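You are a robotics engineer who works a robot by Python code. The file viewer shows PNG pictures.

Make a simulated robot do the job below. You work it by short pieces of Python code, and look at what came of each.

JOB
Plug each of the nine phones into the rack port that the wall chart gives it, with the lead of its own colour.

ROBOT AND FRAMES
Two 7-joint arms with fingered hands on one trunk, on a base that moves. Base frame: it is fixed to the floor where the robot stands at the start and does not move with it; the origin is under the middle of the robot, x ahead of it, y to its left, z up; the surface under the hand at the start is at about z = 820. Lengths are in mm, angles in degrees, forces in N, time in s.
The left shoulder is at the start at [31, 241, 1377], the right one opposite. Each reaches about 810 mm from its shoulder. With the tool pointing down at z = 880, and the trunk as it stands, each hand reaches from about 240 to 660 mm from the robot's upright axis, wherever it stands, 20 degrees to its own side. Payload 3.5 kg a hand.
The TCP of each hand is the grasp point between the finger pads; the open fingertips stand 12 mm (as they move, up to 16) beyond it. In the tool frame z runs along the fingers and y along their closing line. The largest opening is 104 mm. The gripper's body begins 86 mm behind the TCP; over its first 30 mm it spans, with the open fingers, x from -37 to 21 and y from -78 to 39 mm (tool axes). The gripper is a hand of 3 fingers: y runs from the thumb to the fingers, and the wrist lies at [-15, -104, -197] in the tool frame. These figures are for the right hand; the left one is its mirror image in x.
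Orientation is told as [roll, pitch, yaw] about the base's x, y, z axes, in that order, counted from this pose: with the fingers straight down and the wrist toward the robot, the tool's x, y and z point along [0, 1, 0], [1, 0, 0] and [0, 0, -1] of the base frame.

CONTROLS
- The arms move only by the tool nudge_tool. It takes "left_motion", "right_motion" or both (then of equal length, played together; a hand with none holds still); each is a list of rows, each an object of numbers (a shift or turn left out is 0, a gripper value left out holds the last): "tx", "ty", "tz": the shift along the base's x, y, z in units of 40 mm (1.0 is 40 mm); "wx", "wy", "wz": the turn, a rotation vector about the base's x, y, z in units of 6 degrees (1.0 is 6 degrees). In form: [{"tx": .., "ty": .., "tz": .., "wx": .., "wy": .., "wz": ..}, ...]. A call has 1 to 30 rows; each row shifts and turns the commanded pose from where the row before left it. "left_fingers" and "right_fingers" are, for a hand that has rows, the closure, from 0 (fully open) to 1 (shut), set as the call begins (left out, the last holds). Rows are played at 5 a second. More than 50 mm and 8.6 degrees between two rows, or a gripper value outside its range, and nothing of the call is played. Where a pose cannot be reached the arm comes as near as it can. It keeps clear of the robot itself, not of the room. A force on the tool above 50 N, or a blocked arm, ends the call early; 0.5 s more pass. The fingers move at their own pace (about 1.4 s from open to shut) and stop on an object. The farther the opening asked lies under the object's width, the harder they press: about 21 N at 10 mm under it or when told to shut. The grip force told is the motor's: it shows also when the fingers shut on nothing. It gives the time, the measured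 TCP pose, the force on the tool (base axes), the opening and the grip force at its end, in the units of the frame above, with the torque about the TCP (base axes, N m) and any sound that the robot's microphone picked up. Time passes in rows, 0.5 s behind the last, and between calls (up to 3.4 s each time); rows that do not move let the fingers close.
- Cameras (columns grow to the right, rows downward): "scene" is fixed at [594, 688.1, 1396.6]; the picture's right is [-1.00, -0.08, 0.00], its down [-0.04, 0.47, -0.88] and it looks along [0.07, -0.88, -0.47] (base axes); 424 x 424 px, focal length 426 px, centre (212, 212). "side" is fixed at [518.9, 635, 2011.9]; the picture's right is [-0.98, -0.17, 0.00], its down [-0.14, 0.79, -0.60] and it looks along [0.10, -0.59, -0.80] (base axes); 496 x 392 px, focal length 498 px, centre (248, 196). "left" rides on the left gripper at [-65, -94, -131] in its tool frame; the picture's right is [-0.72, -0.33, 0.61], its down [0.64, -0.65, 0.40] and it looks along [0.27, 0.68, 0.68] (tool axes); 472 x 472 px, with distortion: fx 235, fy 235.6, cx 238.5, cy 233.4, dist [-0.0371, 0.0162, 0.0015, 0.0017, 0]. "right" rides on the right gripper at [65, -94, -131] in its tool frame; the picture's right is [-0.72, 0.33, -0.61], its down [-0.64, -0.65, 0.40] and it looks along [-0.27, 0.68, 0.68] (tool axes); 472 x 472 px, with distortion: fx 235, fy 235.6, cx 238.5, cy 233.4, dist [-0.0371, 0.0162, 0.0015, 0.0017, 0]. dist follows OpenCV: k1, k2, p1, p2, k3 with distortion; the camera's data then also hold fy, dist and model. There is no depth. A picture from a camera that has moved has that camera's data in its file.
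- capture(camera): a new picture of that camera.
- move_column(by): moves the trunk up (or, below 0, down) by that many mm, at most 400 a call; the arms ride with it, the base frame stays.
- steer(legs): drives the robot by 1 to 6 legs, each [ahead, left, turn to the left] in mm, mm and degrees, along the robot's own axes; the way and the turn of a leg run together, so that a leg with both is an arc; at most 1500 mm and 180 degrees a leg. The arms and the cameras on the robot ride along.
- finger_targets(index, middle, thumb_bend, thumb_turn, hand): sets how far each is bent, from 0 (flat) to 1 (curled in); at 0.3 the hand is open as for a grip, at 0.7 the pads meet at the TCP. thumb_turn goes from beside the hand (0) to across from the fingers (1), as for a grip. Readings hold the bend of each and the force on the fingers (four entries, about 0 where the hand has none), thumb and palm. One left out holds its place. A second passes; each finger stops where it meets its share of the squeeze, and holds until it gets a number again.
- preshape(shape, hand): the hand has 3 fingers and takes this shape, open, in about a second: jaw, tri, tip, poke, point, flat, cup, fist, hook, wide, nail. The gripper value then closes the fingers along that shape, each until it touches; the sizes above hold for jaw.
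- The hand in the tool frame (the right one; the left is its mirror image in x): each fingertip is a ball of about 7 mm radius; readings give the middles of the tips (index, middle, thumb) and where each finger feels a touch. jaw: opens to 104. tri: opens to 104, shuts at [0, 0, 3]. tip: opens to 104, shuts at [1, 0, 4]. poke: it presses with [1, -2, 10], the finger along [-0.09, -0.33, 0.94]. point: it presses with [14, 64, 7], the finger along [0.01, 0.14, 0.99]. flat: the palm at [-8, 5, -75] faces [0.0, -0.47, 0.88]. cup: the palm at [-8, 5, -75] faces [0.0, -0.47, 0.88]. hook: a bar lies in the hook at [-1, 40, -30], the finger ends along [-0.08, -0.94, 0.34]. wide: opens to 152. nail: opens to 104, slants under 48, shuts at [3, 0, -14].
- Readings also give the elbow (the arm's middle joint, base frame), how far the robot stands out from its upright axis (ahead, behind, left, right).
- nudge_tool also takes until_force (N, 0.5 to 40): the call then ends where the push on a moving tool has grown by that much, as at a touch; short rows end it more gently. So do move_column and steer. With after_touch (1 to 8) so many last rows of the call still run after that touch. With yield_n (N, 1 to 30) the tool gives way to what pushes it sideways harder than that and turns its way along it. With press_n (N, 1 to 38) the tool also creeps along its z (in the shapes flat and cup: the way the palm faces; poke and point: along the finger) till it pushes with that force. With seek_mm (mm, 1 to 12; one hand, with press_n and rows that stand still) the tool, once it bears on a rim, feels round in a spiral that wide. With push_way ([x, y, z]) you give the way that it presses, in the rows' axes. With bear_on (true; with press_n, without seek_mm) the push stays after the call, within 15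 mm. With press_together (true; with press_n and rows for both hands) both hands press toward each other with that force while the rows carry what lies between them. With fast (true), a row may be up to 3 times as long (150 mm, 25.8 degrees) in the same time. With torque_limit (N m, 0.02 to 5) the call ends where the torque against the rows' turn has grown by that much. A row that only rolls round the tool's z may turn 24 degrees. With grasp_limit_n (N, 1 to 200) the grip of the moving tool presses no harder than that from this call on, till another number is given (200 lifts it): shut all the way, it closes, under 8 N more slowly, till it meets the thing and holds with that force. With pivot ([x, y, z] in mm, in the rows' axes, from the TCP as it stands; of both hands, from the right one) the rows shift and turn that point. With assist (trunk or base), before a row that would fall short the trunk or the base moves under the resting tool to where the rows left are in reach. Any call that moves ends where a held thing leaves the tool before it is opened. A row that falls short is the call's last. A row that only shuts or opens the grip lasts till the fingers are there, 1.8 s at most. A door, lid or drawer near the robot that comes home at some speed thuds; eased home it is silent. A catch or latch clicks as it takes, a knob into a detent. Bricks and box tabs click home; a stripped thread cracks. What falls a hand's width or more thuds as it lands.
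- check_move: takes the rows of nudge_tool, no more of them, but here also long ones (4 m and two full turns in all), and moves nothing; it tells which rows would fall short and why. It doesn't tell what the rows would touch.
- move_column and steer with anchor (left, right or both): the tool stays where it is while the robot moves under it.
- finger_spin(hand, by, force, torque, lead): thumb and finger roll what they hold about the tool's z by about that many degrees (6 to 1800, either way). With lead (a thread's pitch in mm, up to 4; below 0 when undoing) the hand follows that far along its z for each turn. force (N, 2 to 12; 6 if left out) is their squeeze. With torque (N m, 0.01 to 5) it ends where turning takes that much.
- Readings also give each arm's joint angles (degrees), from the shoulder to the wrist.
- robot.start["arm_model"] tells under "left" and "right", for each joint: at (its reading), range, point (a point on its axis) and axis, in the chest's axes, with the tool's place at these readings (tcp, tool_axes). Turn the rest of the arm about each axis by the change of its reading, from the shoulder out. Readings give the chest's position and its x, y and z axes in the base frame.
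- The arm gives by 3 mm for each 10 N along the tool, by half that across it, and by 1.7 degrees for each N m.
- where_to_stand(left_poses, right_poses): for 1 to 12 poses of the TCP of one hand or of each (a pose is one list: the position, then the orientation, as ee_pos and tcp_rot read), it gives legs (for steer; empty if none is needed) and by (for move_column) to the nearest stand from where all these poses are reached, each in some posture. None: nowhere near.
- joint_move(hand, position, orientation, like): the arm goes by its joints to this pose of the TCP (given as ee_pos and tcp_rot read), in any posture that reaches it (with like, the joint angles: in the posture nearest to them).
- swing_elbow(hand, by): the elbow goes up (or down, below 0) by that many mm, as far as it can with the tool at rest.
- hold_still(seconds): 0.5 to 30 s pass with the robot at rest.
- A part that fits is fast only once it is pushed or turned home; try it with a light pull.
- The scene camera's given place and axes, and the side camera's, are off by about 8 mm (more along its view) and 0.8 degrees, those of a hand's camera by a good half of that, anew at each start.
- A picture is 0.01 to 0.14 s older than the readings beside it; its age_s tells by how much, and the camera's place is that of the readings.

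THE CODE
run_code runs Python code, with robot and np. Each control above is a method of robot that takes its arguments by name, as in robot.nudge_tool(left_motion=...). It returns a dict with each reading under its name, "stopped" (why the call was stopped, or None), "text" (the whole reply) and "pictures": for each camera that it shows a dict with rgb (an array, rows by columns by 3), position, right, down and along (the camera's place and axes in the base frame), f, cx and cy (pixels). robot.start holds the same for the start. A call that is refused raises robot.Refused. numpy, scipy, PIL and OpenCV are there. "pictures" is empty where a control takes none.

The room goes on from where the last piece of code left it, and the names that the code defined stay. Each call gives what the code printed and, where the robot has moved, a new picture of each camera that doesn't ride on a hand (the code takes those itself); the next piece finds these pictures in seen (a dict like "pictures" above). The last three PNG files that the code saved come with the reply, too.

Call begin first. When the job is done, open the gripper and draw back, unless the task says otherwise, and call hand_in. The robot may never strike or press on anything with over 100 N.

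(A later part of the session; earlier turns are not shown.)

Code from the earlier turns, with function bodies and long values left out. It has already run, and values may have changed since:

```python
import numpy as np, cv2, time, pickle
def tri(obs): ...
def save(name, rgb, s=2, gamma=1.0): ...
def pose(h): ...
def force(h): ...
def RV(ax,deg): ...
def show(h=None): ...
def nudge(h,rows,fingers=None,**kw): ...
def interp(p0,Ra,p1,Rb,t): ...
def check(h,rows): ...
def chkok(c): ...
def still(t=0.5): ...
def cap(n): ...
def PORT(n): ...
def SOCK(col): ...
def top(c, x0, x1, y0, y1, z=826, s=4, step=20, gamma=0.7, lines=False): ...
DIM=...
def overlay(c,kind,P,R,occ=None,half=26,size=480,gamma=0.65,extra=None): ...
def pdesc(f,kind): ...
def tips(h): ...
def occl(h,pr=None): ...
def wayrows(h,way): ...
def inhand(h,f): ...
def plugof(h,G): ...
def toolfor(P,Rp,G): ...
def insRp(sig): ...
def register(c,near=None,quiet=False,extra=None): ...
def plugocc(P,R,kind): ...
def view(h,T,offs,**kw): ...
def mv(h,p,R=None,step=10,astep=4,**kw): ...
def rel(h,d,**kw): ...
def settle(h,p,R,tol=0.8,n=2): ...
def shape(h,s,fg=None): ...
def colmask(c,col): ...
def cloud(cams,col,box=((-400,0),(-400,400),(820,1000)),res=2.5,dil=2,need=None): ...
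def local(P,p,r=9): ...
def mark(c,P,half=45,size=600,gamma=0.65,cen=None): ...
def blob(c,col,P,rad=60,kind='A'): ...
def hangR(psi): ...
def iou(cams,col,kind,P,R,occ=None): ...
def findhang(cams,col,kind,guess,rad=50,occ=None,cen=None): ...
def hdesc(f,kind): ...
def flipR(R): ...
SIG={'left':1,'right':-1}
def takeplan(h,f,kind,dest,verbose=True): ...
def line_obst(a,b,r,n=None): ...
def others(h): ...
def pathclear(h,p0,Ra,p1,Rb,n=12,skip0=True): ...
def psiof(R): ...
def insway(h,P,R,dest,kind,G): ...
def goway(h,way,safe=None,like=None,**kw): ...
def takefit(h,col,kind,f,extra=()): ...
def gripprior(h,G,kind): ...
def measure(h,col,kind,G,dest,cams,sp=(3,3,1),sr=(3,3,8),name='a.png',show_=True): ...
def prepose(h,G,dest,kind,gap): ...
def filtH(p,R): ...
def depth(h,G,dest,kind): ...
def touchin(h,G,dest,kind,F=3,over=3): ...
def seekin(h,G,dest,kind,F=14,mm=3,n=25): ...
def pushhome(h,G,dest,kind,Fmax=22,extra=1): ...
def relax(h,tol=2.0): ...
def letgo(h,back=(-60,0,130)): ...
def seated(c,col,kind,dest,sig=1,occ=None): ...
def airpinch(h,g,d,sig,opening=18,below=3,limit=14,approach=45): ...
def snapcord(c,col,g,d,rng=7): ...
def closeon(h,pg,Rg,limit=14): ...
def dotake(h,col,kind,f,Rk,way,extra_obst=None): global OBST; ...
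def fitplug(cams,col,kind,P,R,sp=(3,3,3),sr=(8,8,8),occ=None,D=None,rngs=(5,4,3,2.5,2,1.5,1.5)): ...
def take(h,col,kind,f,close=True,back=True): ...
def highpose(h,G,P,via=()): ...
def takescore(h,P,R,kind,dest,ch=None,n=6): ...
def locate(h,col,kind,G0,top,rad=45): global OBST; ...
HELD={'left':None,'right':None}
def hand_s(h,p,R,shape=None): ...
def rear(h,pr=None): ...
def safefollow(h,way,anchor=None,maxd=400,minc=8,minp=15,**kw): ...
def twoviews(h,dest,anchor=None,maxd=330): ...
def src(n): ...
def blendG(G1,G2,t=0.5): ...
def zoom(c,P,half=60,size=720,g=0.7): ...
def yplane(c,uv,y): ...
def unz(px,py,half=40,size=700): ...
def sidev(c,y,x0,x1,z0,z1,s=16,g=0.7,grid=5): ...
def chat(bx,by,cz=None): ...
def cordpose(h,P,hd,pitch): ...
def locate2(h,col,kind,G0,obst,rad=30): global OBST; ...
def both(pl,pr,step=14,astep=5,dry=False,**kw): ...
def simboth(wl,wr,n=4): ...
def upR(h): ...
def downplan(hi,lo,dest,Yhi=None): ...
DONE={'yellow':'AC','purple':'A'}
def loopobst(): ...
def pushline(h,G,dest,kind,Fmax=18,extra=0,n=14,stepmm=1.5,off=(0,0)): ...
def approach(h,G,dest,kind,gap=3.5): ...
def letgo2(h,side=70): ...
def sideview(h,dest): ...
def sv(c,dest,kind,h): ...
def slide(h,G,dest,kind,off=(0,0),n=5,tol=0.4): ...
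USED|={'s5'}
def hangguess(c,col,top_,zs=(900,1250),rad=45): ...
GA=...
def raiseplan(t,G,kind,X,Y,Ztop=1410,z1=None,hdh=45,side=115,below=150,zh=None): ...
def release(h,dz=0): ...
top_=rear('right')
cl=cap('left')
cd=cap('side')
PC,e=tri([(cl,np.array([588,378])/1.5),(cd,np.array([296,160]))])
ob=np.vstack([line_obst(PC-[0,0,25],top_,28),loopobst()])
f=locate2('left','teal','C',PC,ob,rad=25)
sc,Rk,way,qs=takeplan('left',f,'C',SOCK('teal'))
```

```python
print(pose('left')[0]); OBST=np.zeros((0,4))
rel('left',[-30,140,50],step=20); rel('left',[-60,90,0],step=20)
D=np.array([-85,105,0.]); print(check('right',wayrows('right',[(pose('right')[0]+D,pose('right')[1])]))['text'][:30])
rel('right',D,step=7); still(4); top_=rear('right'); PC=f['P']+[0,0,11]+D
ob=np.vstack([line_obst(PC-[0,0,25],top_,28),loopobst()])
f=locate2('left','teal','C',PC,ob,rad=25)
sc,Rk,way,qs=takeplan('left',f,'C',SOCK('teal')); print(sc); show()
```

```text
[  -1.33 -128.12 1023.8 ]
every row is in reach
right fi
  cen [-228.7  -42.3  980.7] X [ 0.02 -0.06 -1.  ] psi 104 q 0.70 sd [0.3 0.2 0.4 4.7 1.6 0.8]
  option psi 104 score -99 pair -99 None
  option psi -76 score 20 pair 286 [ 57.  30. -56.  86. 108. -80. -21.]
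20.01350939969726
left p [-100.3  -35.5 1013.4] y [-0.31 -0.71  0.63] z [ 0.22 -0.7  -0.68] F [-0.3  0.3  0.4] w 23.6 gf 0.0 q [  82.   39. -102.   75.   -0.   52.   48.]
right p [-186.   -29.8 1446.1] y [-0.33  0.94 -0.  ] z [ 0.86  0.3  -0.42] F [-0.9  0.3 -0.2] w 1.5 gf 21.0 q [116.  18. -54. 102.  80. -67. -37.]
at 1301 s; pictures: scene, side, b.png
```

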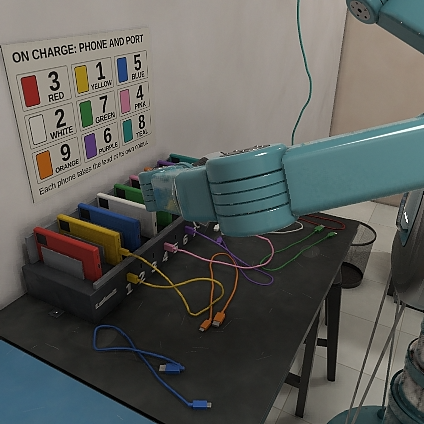

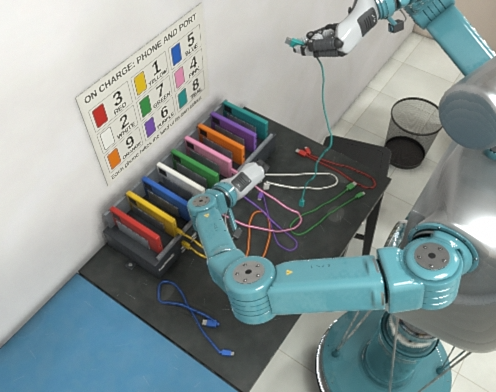

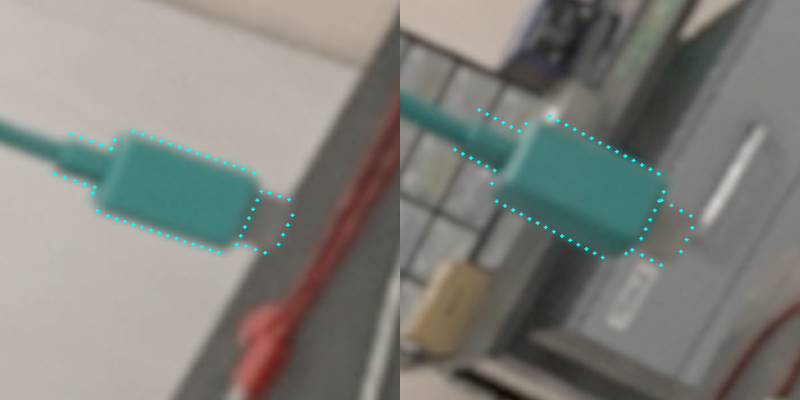

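```python
GC=dotake('left','teal','C',f,Rk,way,extra_obst=loopobst()); print(GC); show()
```

```text
refit cen [-229.2  -42.   980.3] X [ 0.   -0.05 -1.  ] psi -76 q 0.55 sd [1.1 0.6 0.7 5.  1.7 1.5] moved [-0.7  0.3 -0.4]
 take: tips in plug [[-14.8, -2.9, 19.1], [-15.5, -1.1, -19.2]] q 0.81
 take: tips in plug [[-13.1, -1.0, 17.3], [-13.6, 0.6, -20.9]] q 0.81
 shut: w 2.2 gf 20.7 touch [[-1.1, 3.0, 3.0], None, [0.4, -4.3, 3.3]] [[-2.1, 6.0, 3.7], [9.1, -1.8, -58.1], [0.5, -9.4, 1.9]]
(array([ 8.2 , -1.7 , 13.23]), array([[ 0.64,  0.76,  0.  ],
       [ 0.  ,  0.  ,  1.  ],
       [ 0.76, -0.64,  0.  ]]))
left p [-227.1  -41.7  984.7] y [ 0.24 -0.97  0.05] z [-0.63 -0.19 -0.75] F [-0.6  0.5  0.1] w 2.2 gf 20.7 q [ 102.   28. -128.   84.  -10.   53.  124.]
right p [-185.5  -30.4 1446.5] y [-0.33  0.94 -0.  ] z [ 0.86  0.3  -0.42] F [-0.6  0.5 -0.3] w 1.5 gf 21.0 q [116.  18. -54. 102.  80. -67. -37.]
at 1314 s; pictures: scene, side, a.png
```

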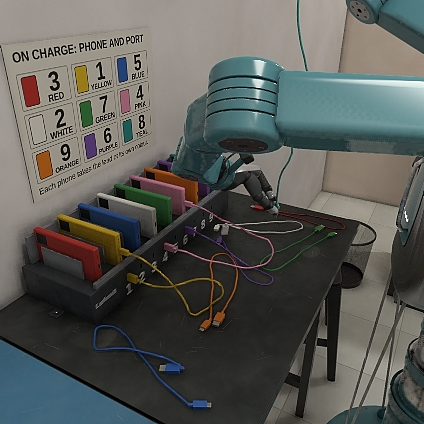

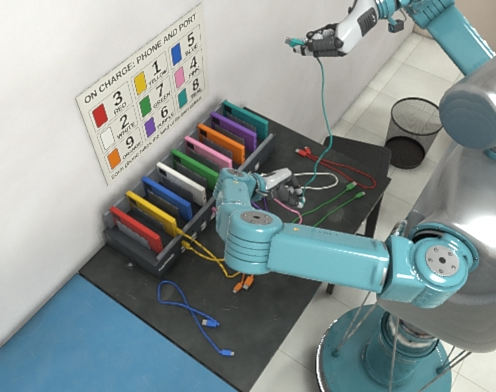

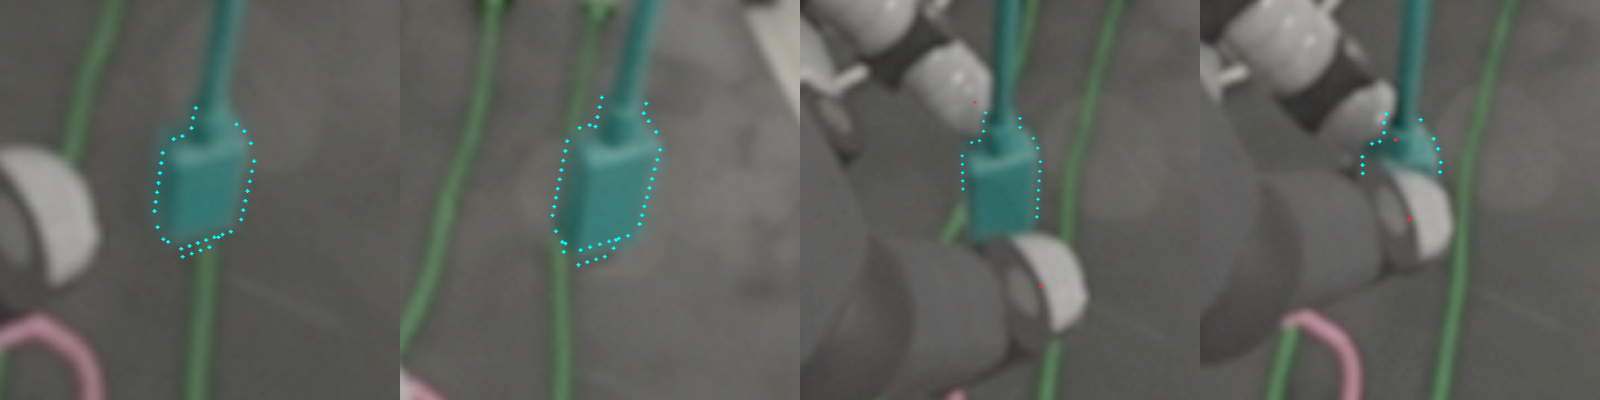

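```python
HELD['left']=(GC,'C')
code='''
def downplan(hi,lo,Ylo,Yhi,zlo=1060,zhi=1060,X=-80):
    s=1 if hi=='left' else -1; Gh,kh=HELD[hi]; Gl,kl=HELD[lo]; P,R=plugof(lo,Gl); Ph,Rh=plugof(hi,Gh); Y=Ylo
    Ril=insRp(SIG[lo]); Rih=insRp(SIG[hi]); psi=psiof(R); wh=[];wl=[]
    P1=np.array([P[0]*.8+.2*X,P[1]*.7+.3*Y,max(P[2]+40,985)]); wl.append(toolfor(P1,RV([0,0,1],-psi*0.25)@R,Gl)); wh.append(toolfor(np.array([Ph[0]*.5+X*.5,P1[1]+s*130,1300]),interp(Ph,Rh,Ph,Rih,0.3)[1],Gh))
    R2=RV([0,0,1],-psi*0.75)@R; P2=np.array([P[0]*.4-70,P[1]*.4+.6*Y,max(1000,P1[2])]); wl.append(toolfor(P2,R2,Gl)); wh.append(toolfor(np.array([X,P2[1]*.5+Y*.5+s*190,1170]),interp(Ph,Rh,Ph,Rih,0.7)[1],Gh))
    P3=np.array([X,Y,zlo]); wl.append(toolfor(P3,Ril,Gl)); wh.append(toolfor(np.array([X,Yhi,zhi]),Rih,Gh))
    a,b=(wh,wl) if hi=='left' else (wl,wh); S=simboth(a,b)
    d=[round(np.linalg.norm(rear('left',x)-rear('right',y))) for x,y in zip(S['left_w'],S['right_w'])]
    print(' scores',S['left'],S['right'],'pair',S['pair'],'tether',d); ok=min(S['pair'])>25 and max(d[1:])<435
    for h,w in (('left',a),('right',b)):
        c=check(h,wayrows(h,w))
        if not chkok(c): print(' ',h,c['text'][:250]); ok=False
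    return a,b,ok
'''
open('lib31.py','w').write(code); exec(code)
wl,wr,ok=downplan('right','left',-40,-200,zlo=1080,zhi=1040); print(ok)
if ok:
    for a,b in zip(wl,wr): both(a,b,step=14,astep=5)
    still(0.5); save('a.png',np.hstack([cap('left')['rgb'],cap('right')['rgb']]),1.3)
```

```text
scores 10 18 pair [258, 259, 248, 236, 218, 205, 198, 196, 198, 144, 106, 84, 73] tether [442, 398, 357, 321, 294, 274, 258, 246, 238, 205, 180, 166, 165]
True
at 1325 s; pictures: scene, side, a.png
```

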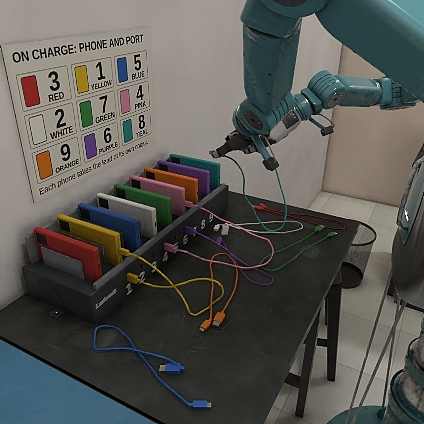

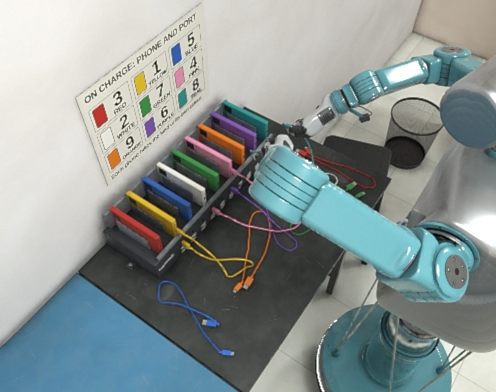

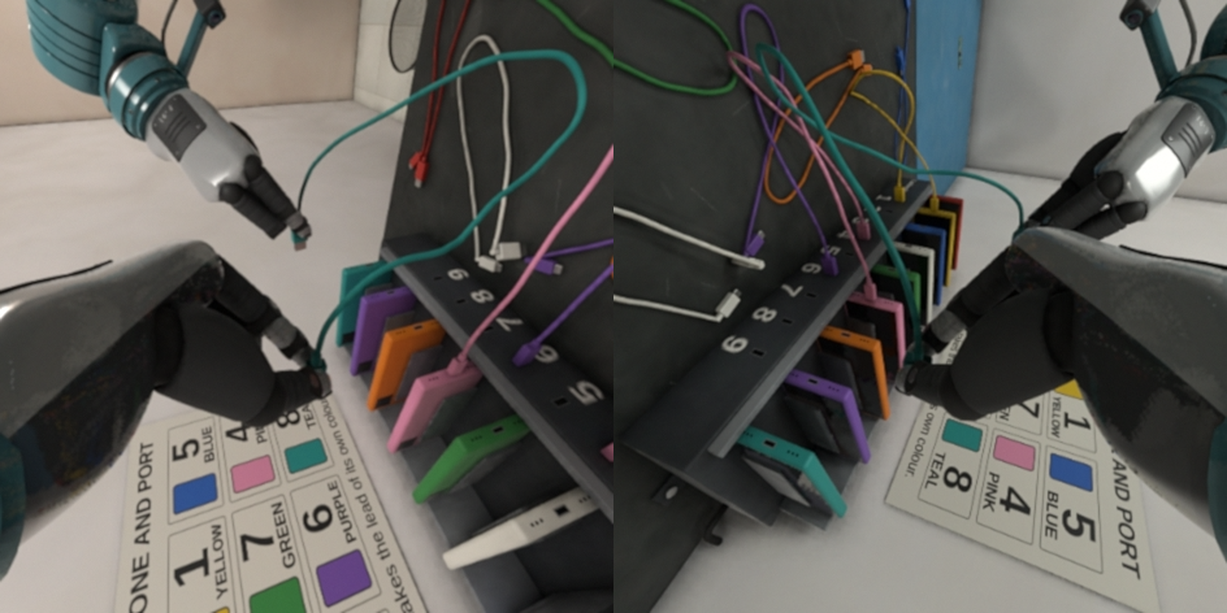

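```python
dest=PORT(8); OBST=np.zeros((0,4))
rel('left',[0,50,0],step=15)
way=[toolfor(dest+[-65,-20,110],insRp(SIG['right']),GA),toolfor(dest+[-55,0,45],insRp(SIG['right']),GA),prepose('right',GA,dest,'A',14)]
safefollow('right',way,minc=3); print(settle('right',*way[-1]))
OBST=loopobst()
cams=twoviews('left',dest,anchor=rear('right')); print(len(cams))
f,cs=measure('right','teal','A',GA,dest,cams)
```

```text
[-0.3 -0.1  0.3]
2
  register n 7 med 0.27 shift [-0.3 -0.6  0.3] [-0.01  0.06  0.06]
  register n 5 med 0.15 shift [-1.2 -0.6 -0.3] [-0.05  0.15 -0.  ]
  cen [ -39.2 -133.8  868.9] head -2.1 pitch -1.3 roll -90.4 q 0.64 sd [0.5 0.6 0.4 2.5 1.7 2.9] tip-dest [-12.2  -0.4   0.5] balls [[-17.3, 2.0, 8.0], [-16.9, 0.5, -7.2]]
at 1337 s; pictures: scene, side, a.png
```

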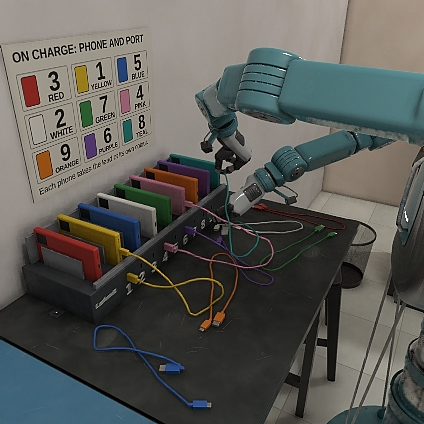

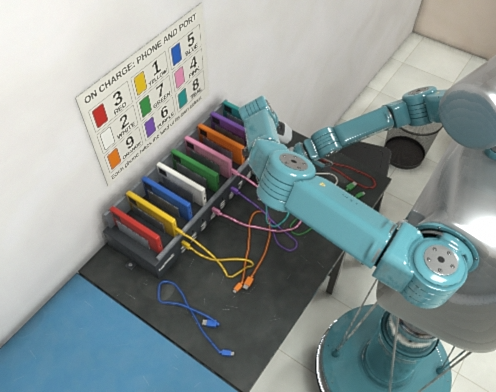

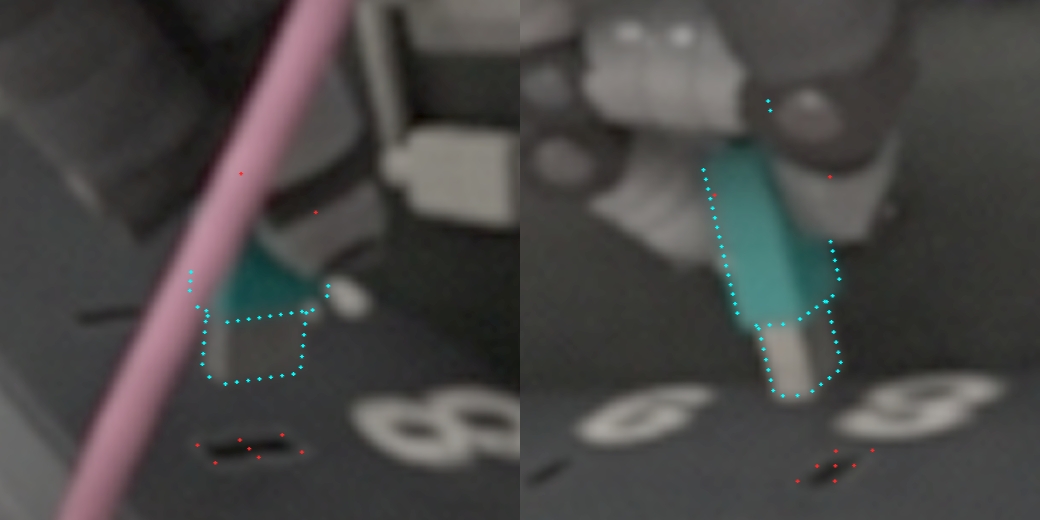

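```python
code='''
def insertA(h,G,dest):
    approach(h,G,dest,'A'); touchin(h,G,dest,'A',over=4); seekin(h,G,dest,'A'); d=depth(h,G,dest,'A')
    if d[0]<=4: print(' not in'); return False
    return pushline(h,G,dest,'A',Fmax=20,off=(d[1]*0.6,d[2]*0.3))
def approach(h,G,dest,kind,gap=3.5):
    p,R=prepose(h,G,dest,kind,gap); mv(h,p,R,step=4,astep=2); settle(h,p,R,tol=0.9,n=2); print(' at',depth(h,G,dest,kind))
'''
open('lib32.py','w').write(code); exec(code)
GA=inhand('right',f); HELD['right']=(GA,'A')
print(insertA('right',GA,dest))
save('a.png',zoom(cap('left'),dest,50,500),1)
```

```text
at [-4.7  0.7 -0.9]
 touch: [ 2.3  1.9 -1.1] [-0.8 -0.5  0.7] stopped 
 seek: [ 7.5 -0.3 -3.5] [-2.8 -0.8  2.3] heard None | stopped in row 25 (right hand): it sank and bears again, or is held from two sides; the commanded pose is now the measured one | {}
    [8.0, -0.1, -3.6] [-7.8, -1.0, 1.1] 
    [9.2, 2.1, -2.7] [-9.5, -1.9, -0.1] 
    [9.5, 2.0, -2.6] [-12.1, -2.4, -0.1] 
    [9.4, 1.4, -1.4] [-12.1, 0.7, -1.0] 
    [9.7, 1.4, -1.6] [-15.0, -0.9, 0.2] 
    [9.2, 0.9, -2.0] [-15.9, -0.3, -0.2] 
    [9.7, 0.8, -1.7] [-17.6, -0.2, -1.8] 
    [11.2, -0.3, -1.7] [-19.8, 0.7, -0.5] 
    [11.9, -0.4, -1.2] [-19.4, -0.2, -0.8] 
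    [12.5, 0.6, -1.4] [-22.3, 0.7, -2.3] 
False
at 1361 s; pictures: scene, side, a.png
```

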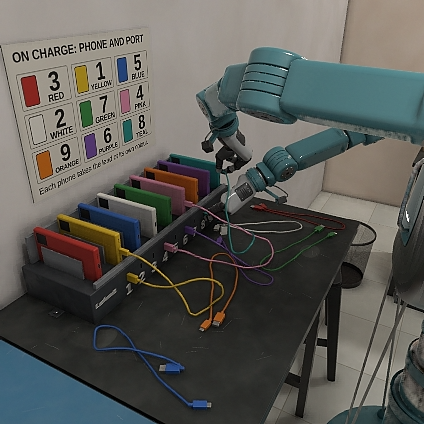

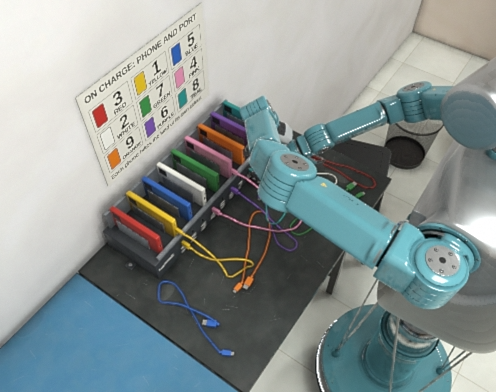

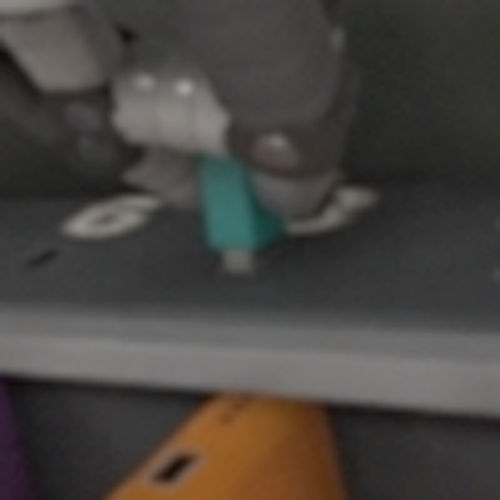

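```python
print(relax('right'),depth('right',GA,dest,'A'))
def filt(p,R): return p[2]>905 and p[0]<-35 and np.linalg.norm(p-rear('right'))<330
c=view('left',dest+[-10,0,0],[(-45,130,50),(-50,150,70),(-60,160,60),(-40,170,100),(-70,165,80)],filt=filt)
c=register(c,dest,extra=plugocc(*plugof('right',GA),'A')); print(c['position'])
save('a.png',np.hstack([sidev(c,dest[1]+4,-45,8,845,890,s=12),zoom(c,dest,45,540)]),1)
```

```text
[-1.   2.1 -0.9] [10.5 -1.3 -0.7]
no view {'pair': 77, 'env': 23}
Traceback (most recent call last):
  File "code163", line 4, in <module>
    c=register(c,dest,extra=plugocc(*plugof('right',GA),'A')); print(c['position'])
TypeError: 'NoneType' object is not subscriptable
at 1364 s; pictures: scene, side
```

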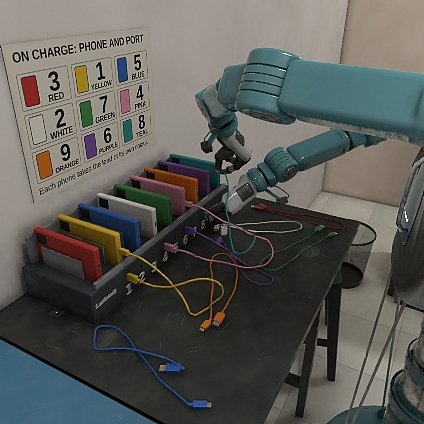

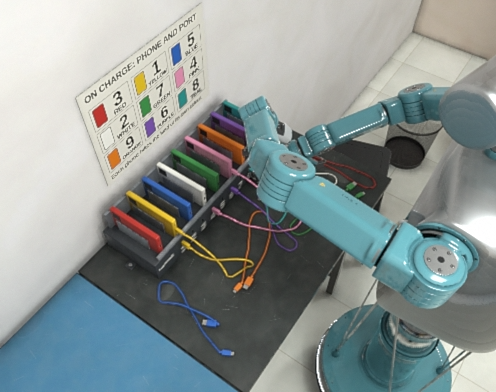

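```python
c2=cap('left')
c1=view('left',dest+[-20,0,0],[(-70,165,80),(-60,170,100),(-90,170,70),(-70,200,110),(-100,190,120),(-40,190,70),(-40,200,130)],filt=filt,minc=10)
cs=[register(k,dest,extra=plugocc(*plugof('right',GA),'A')) for k in (c1,c2)]
Ri=insRp(SIG['right']); best=[]
for pit in (-10,0,10):
    R=RV([0,1,0],-pit)@Ri; ff=fitplug(cs,'teal','A',dest-R[:,0]*4,R,sp=(2,1,0.5),sr=(2,3,6),occ=occl('right')); best.append(ff); print(pdesc(ff,'A'),(ff['P']-dest).round(1))
ff=max(best,key=lambda x:x['q'])
save('a.png',np.hstack([sidev(cs[0],dest[1]+4,-45,8,845,890,s=11),overlay(cs[0],'A',ff['P'],ff['R'],occl('right'),half=36,size=495),overlay(cs[1],'A',ff['P'],ff['R'],occl('right'),half=36,size=495)]),1); print(tips('right').round(1))
```

```text
register: only 0
  register n 4 med 0.25 shift [-0.5  0.1  0.2] [-0.02  0.06 -0.01]
cen [ -20.4 -133.4  869.1] head -2.5 pitch -7.4 roll -90.3 q 0.23 sd [0.7 0.6 0.4 1.9 2.3 3.7] [-3.7  0.2 -0.3]
cen [ -20.1 -133.8  866.5] head -1.5 pitch 1.6 roll -90.0 q 0.28 sd [0.6 0.6 0.4 1.9 2.2 3.4] [-3.3  0.  -1. ]
cen [ -16.2 -134.4  865.4] head 0.6 pitch 8.4 roll -90.2 q 0.34 sd [0.5 0.5 0.4 1.9 2.  2.9] [ 0.4 -0.2 -0.7]
[[ -21.6 -127.2  865.3]
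 [ -64.  -137.6  911. ]
 [ -22.2 -142.5  863.9]]
at 1367 s; pictures: scene, side, a.png
```

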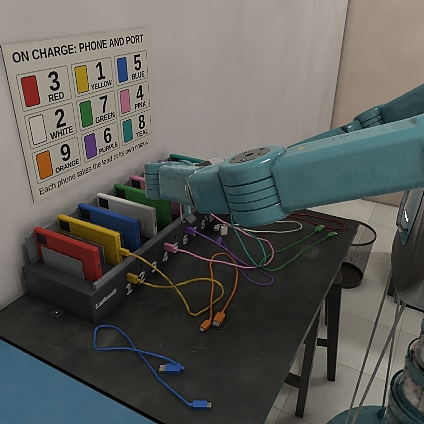

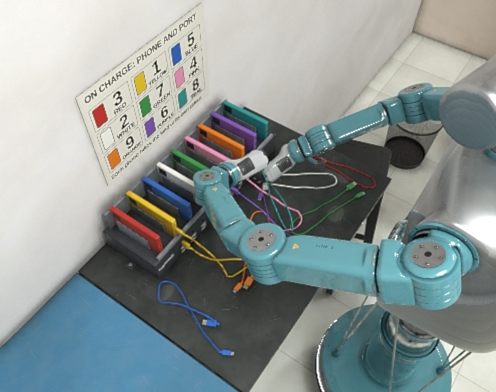

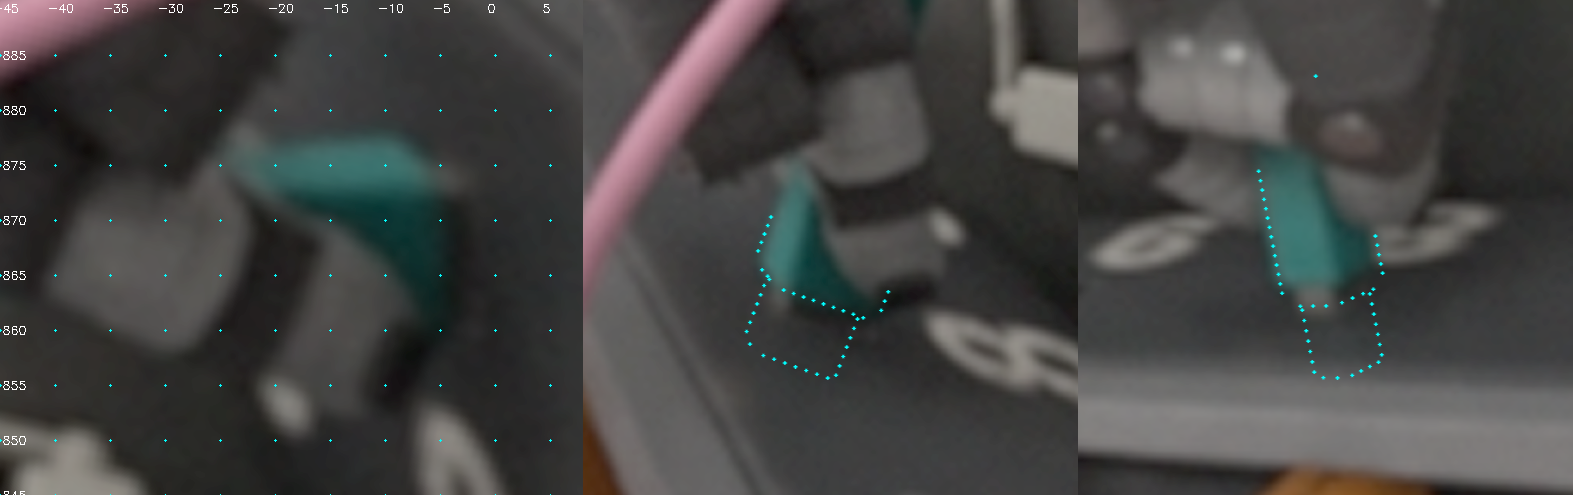

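```python
rel('right',[0,0.8,3.5],step=1.2); still(0.5); print(force('right').round(1),tips('right').round(1),depth('right',GA,dest,'A'))
d=depth('right',GA,dest,'A'); zt=tips('right')[[0,2],2].mean()
snap=pushline('right',GA,dest,'A',Fmax=20,off=(0,d[2]+(dest[2]-zt)-0.3)); print(snap)
c=cap('left'); save('a.png',sidev(c,dest[1]+4,-45,8,845,890,s=11),1)
```

```text
[-1.5  2.1 -3.8] [[ -22.  -126.8  866.5]
 [ -64.3 -137.1  912.5]
 [ -22.6 -142.1  865.2]] [10.1 -1.2  0.8]
    [10.4, -1.1, 1.3] [-4.7, 1.5, -4.7] 
    [11.1, -0.4, 4.2] [-8.2, 0.1, -2.7] 
    [11.5, 0.0, 4.2] [-12.2, -0.3, -2.4] 
    [13.0, 0.4, 3.6] [-12.6, -0.3, -1.9] 
    [12.4, -0.0, 0.9] [-15.0, -0.5, -0.6] 
    [14.6, 0.4, 1.3] [-16.4, -0.8, -1.5] 
    [15.8, -0.6, 2.1] [-17.2, -0.1, -1.3] snap
True
at 1374 s; pictures: scene, side, a.png
```

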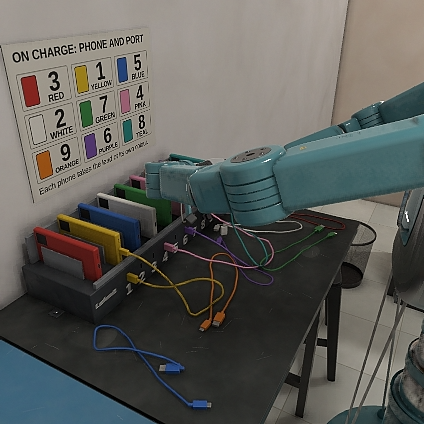

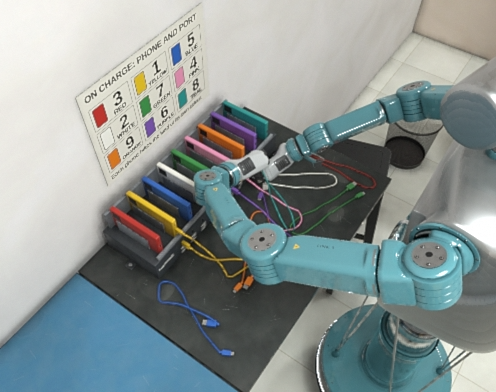

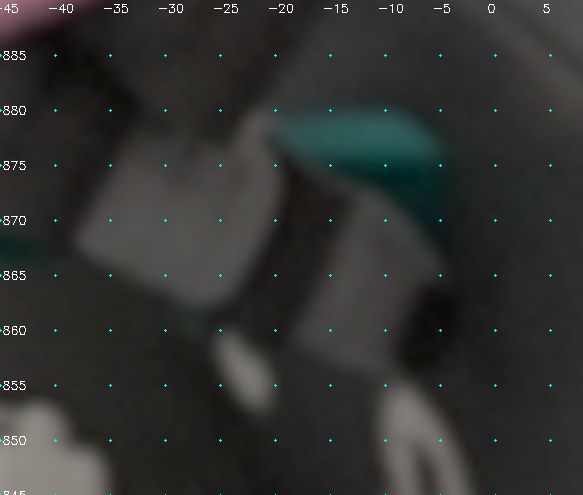

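```python
code='''
def axoff(h,G,dest,kind):
    d=depth(h,G,dest,kind); zt=tips(h)[[0,2],2].mean(); return d[2]+(dest[2]-zt)-0.3
def insertA(h,G,dest):
    approach(h,G,dest,'A'); touchin(h,G,dest,'A',over=4); seekin(h,G,dest,'A',F=9); d=depth(h,G,dest,'A')
    if d[0]<=4: print(' not in'); return False
    oz=axoff(h,G,dest,'A'); rel(h,[0,0,(oz-d[2])*0.9],step=1.2)
    return pushline(h,G,dest,'A',Fmax=20,off=(d[1]*0.5,oz))
'''
open('lib33.py','w').write(code); exec(code)
print(relax('right')); OBST=np.zeros((0,4)); print(pose('left')[0])
Ri=insRp(SIG['left'])
way=[(pose('left')[0]+[-10,20,70],pose('left')[1]),toolfor(np.array([-75,-40,1060.]),Ri,GC)]
safefollow('left',way,minp=8)
letgo2('right',130); USED|={'p7','d7'}; DONE['teal']='A'
rel('right',[-10,-110,50],step=20)
still(0.5); save('a.png',np.hstack([cap('left')['rgb'],cap('right')['rgb']]),1.5); show()
dest=SOCK('teal'); way=[toolfor(np.array([-80,-240,1020.]),Ri,GC),toolfor(dest+[-55,-5,25],Ri,GC),prepose('left',GC,dest,'C',12),prepose('left',GC,dest,'C',-10)]
print(check('left',wayrows('left',way))['text'][:200])
```

```text
[-2.   0.4 -5.9]
[ -55.12 -104.19  971.9 ]
left p [ -89.6  -40.7 1062.9] y [-0.01 -1.    0.01] z [ 0.76 -0.01 -0.65] F [-0.1 -0.  -0.5] w 1.5 gf 21.0 q [ 131.   22. -146.  118.  -13.  -26.   76.]
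right p [ -66.4 -372.1 1043.9] y [-0.01  1.    0.02] z [ 0.79  0.02 -0.62] F [ 0.2 -0.5 -0.7] w 19.1 gf 0.1 q [ 75.  73. -82. 109. 103. -22. -88.]
every row is in reach
left fingertips at the last pose, as now bent (base frame): [[636.0, -392.0, 929.0], [602.0, -368.0, 977.0], [641.0, -378.0, 930.0]]
at 1394 s; pictures: scene, side, a.png
```

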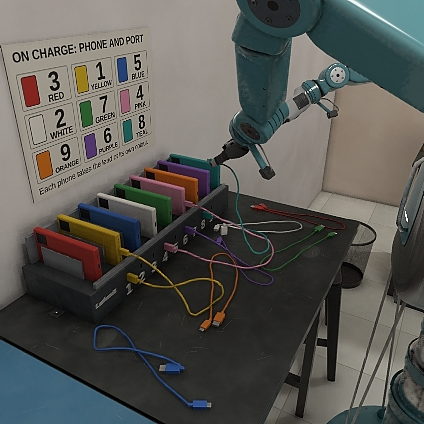

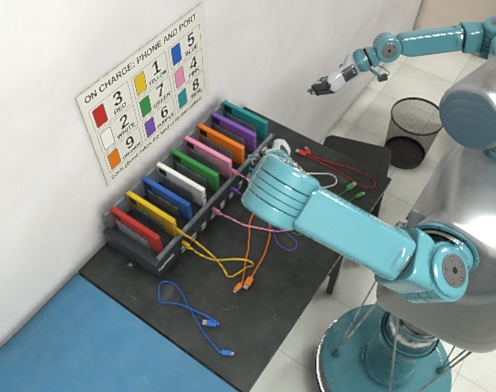

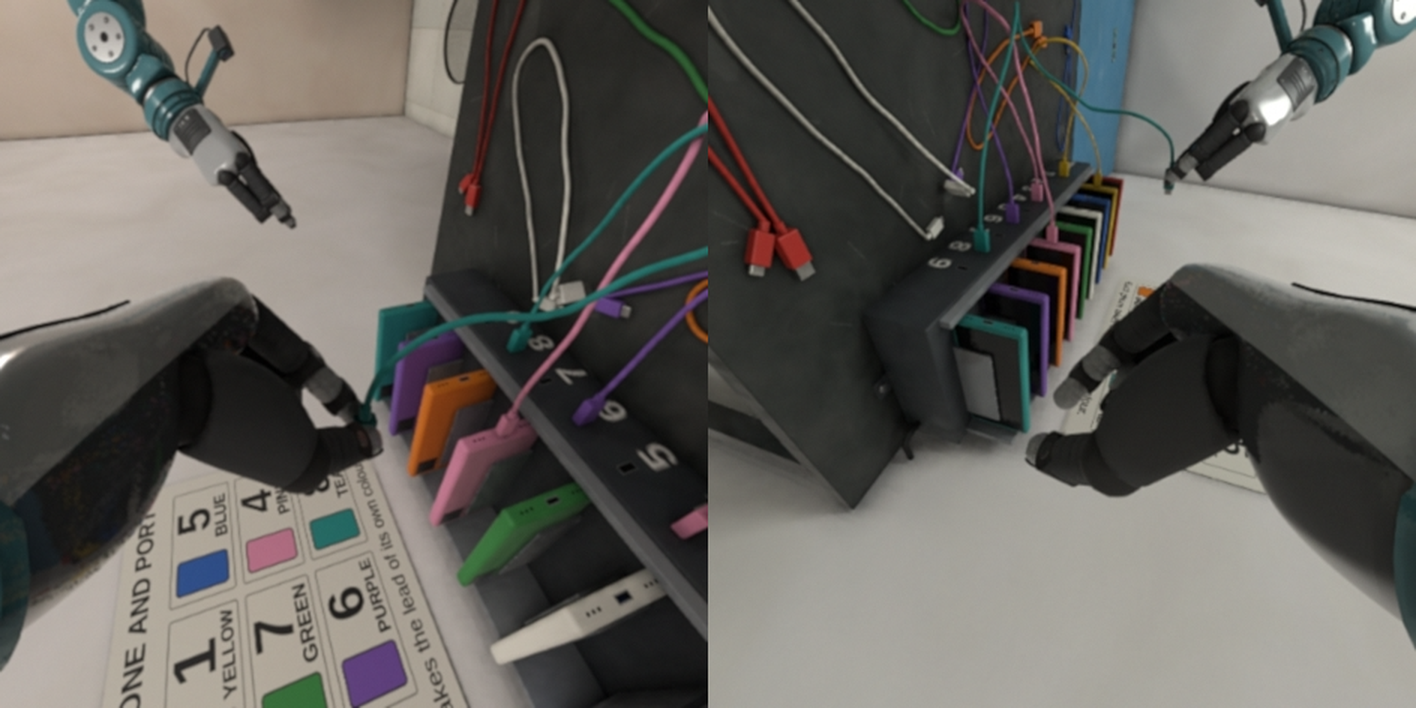

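```python
anchor=PORT(8)+[-32,0,0]
r=safefollow('left',way[:3],anchor=anchor,minc=3,step=10); print(settle('left',*way[2]))
OBST=loopobst()
cams=twoviews('right',dest); print(len(cams))
f,cs=measure('left','teal','C',GC,dest,cams,sp=(3,3,1),sr=(5,3,12))
```

```text
[ 0.8  1.5 -0.5]
2
  register n 2 med 0.14 shift [-0.1 -0.  -0.2] [-0.02  0.02 -0.  ]
  register: only 1
  cen [ -24.  -242.5  928.4] head 1.4 pitch 6.5 roll 91.0 q 0.59 sd [0.4 0.5 0.4 4.3 2.1 3.5] tip-dest [-11.2   0.    0.5] balls [[-12.7, 0.8, 4.4], [-15.1, 1.1, -10.2]]
at 1410 s; pictures: scene, side, a.png
```

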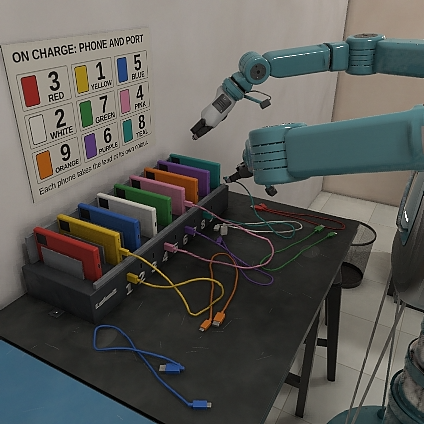

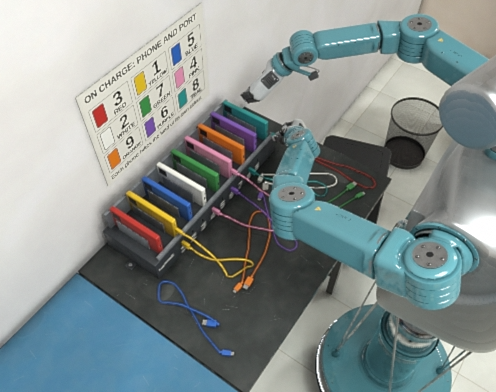

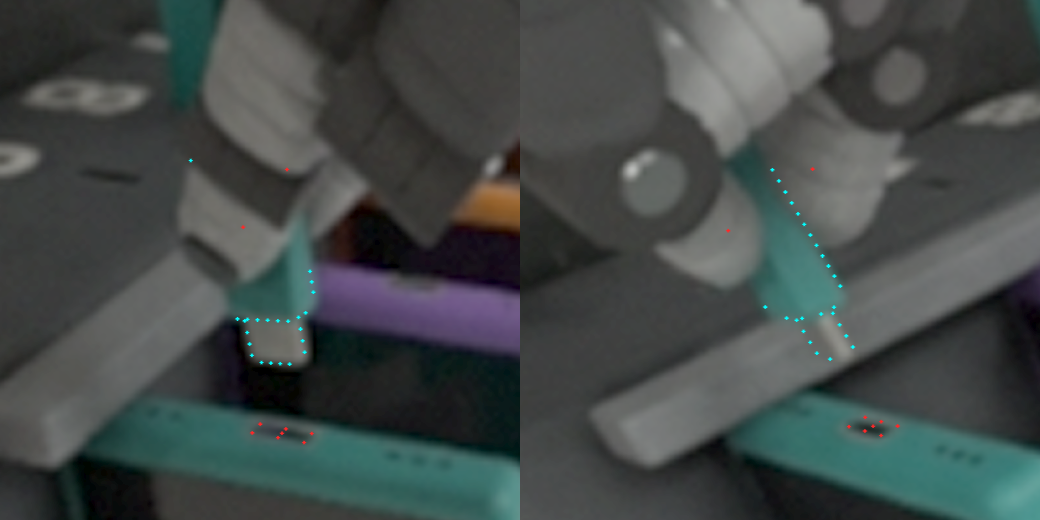

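```python
GC=inhand('left',f); HELD['left']=(GC,'C')
approach('left',GC,dest,'C',4.5)
c2=cap('right'); c1=sideview('right',dest)
def topv(c,dest,kind,s=11): return top(c,dest[0]-30,dest[0]+10,dest[1]-20,dest[1]+20,z=dest[2]+DIM[kind]['w']/2,s=s,step=5)
save('a.png',np.hstack([sv(c1,dest,'C','right'),topv(c2,dest,'C')]),1); print(dest,c2['position'].round(),c1['position'].round())
```

```text
at [-1.4  0.8 -0.5]
[   4.57 -242.14  929.9 ] [ -67. -324. 1110.] [ -41. -410.  998.]
at 1415 s; pictures: scene, side, a.png
```

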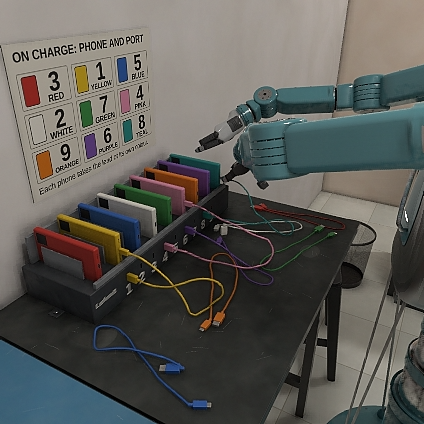

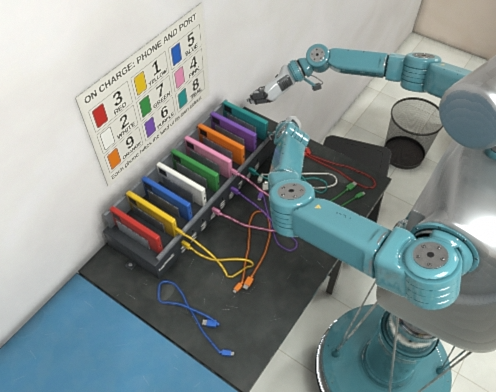

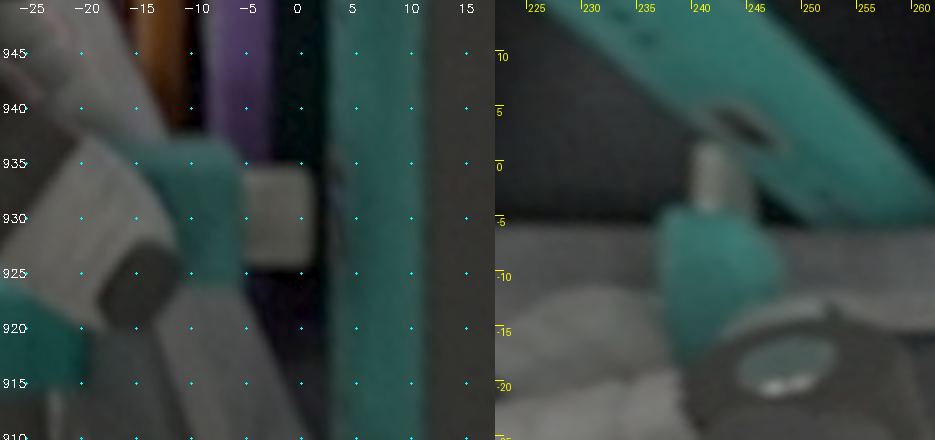

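```python
rel('left',[0.5,-0.9,0],step=0.5)
touchin('left',GC,dest,'C',F=2.5,over=3.5); still(0.5); print(depth('left',GC,dest,'C'),force('left').round(1))
ims=[sv(cap('right'),dest,'C','right')]
snap=pushline('left',GC,dest,'C',Fmax=4.5,off=(0,0),n=3)
ims+=[sv(cap('right'),dest,'C','right')]; save('a.png',np.hstack(ims),1); print(tips('left').round(1))
```

```text
touch: [-0.2 -0.1 -0.7] [-1.2  0.4 -0.1] stopped 
[-0.2 -0.1 -0.7] [-1.1 -0.6  0.5]
    [0.7, -1.7, 0.4] [-4.3, 0.3, 0.5] 
    [1.4, -0.8, 0.1] [-8.4, 0.9, 2.5] 
[[ -15.7 -247.3  929.6]
 [ -48.5 -237.5  982.6]
 [ -15.4 -232.5  931.3]]
at 1421 s; pictures: scene, side, a.png
```

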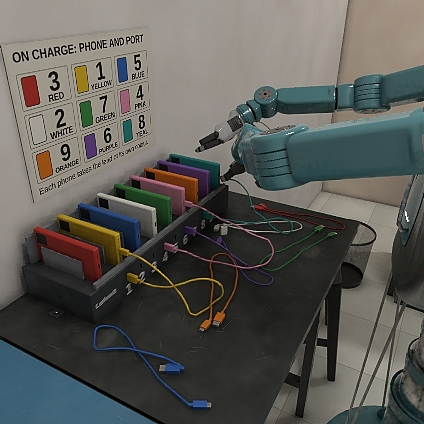

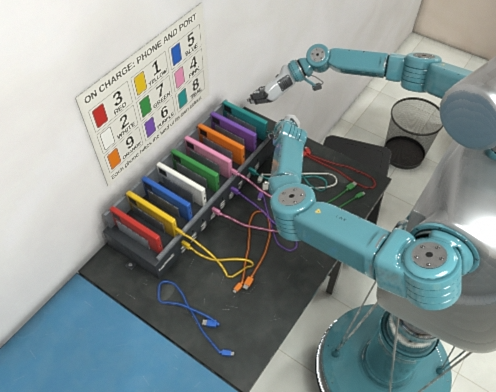

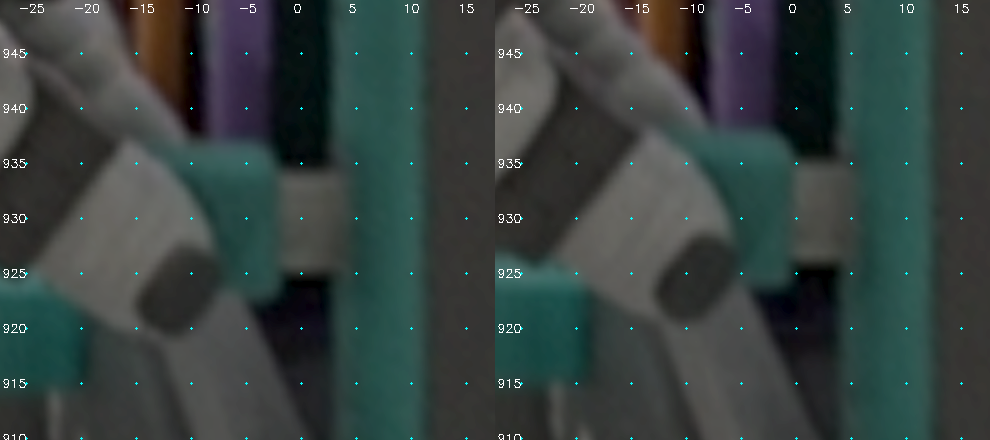

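```python
print(relax('left',tol=2.5))
seekin('left',GC,dest,'C',F=7,mm=2)
still(0.5); save('a.png',sv(cap('right'),dest,'C','right'),1); print(tips('left').round(1),depth('left',GC,dest,'C'),axoff('left',GC,dest,'C'))
```

```text
[ 0.3 -0.7  0.1]
 seek: [ 4.3 -4.3  4.5] [-3.9  1.6 -2.1] heard None | None | {}
[[ -12.8 -251.1  934.4]
 [ -44.8 -241.8  987.9]
 [ -10.9 -236.4  936.1]] [ 4.3 -4.3  4.6] -1.0442644967122992
at 1440 s; pictures: scene, side, a.png
```

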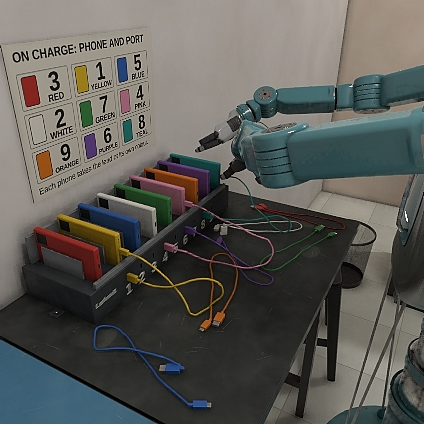

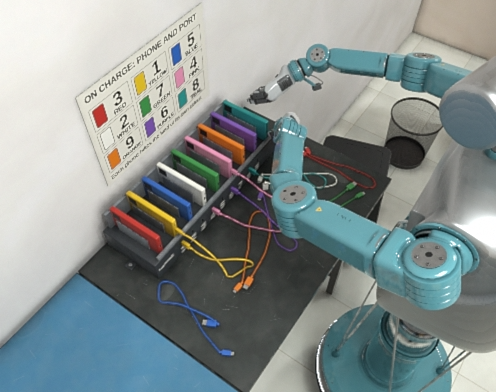

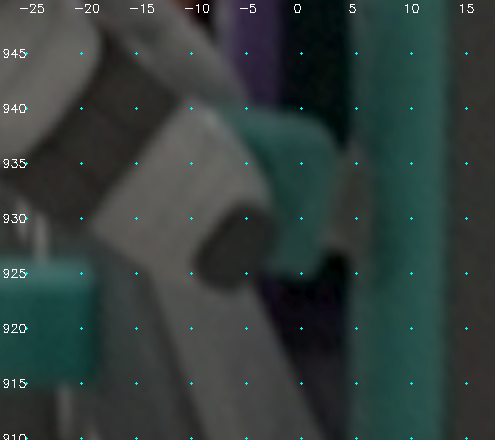

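```python
rel('left',[0,2.5,-4.6],step=1); still(0.5); print(force('left').round(1),depth('left',GC,dest,'C'))
ims=[sv(cap('right'),dest,'C','right')]
c2=view('right',dest+[-10,0,0],[(-50,-80,180),(-55,-100,185),(-50,-100,215)],filt=lambda p,R:p[2]>905)
ims+=[topv(c2,dest,'C')]; save('a.png',np.hstack(ims),1)
```

```text
[-2.9  0.   1.3] [ 3.4 -2.9  0.3]
at 1444 s; pictures: scene, side, a.png
```

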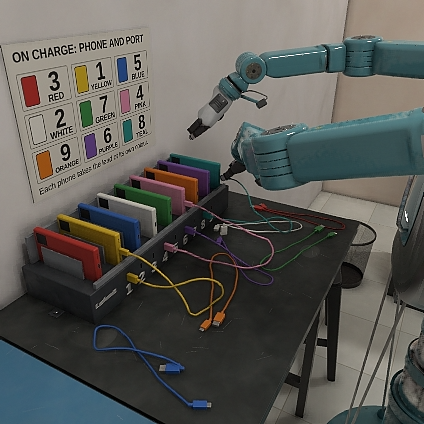

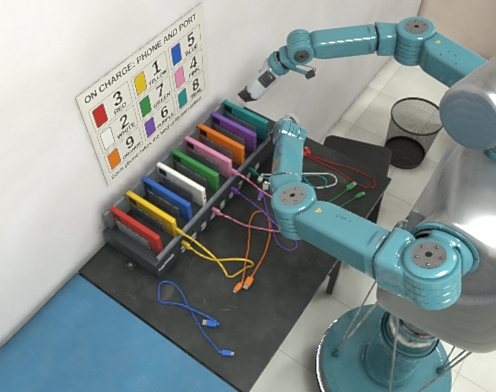

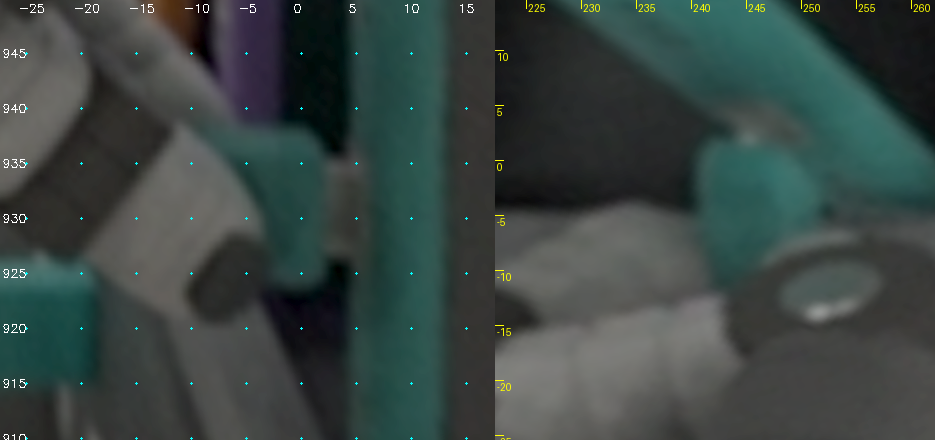

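```python
snap=pushline('left',GC,dest,'C',Fmax=16,off=(-2,-0.4),n=10); print(snap)
save('a.png',topv(cap('right'),dest,'C'),1)
```

```text
[3.2, -3.0, 1.6] [-8.3, 0.6, 1.1] 
    [3.4, -2.9, 1.4] [-7.7, 0.0, 1.5] 
    [4.6, -3.6, 1.7] [-11.0, 0.7, 2.3] 
    [7.7, -3.2, -0.9] [-8.4, 0.1, 2.2] snap
True
at 1448 s; pictures: scene, side, a.png
```

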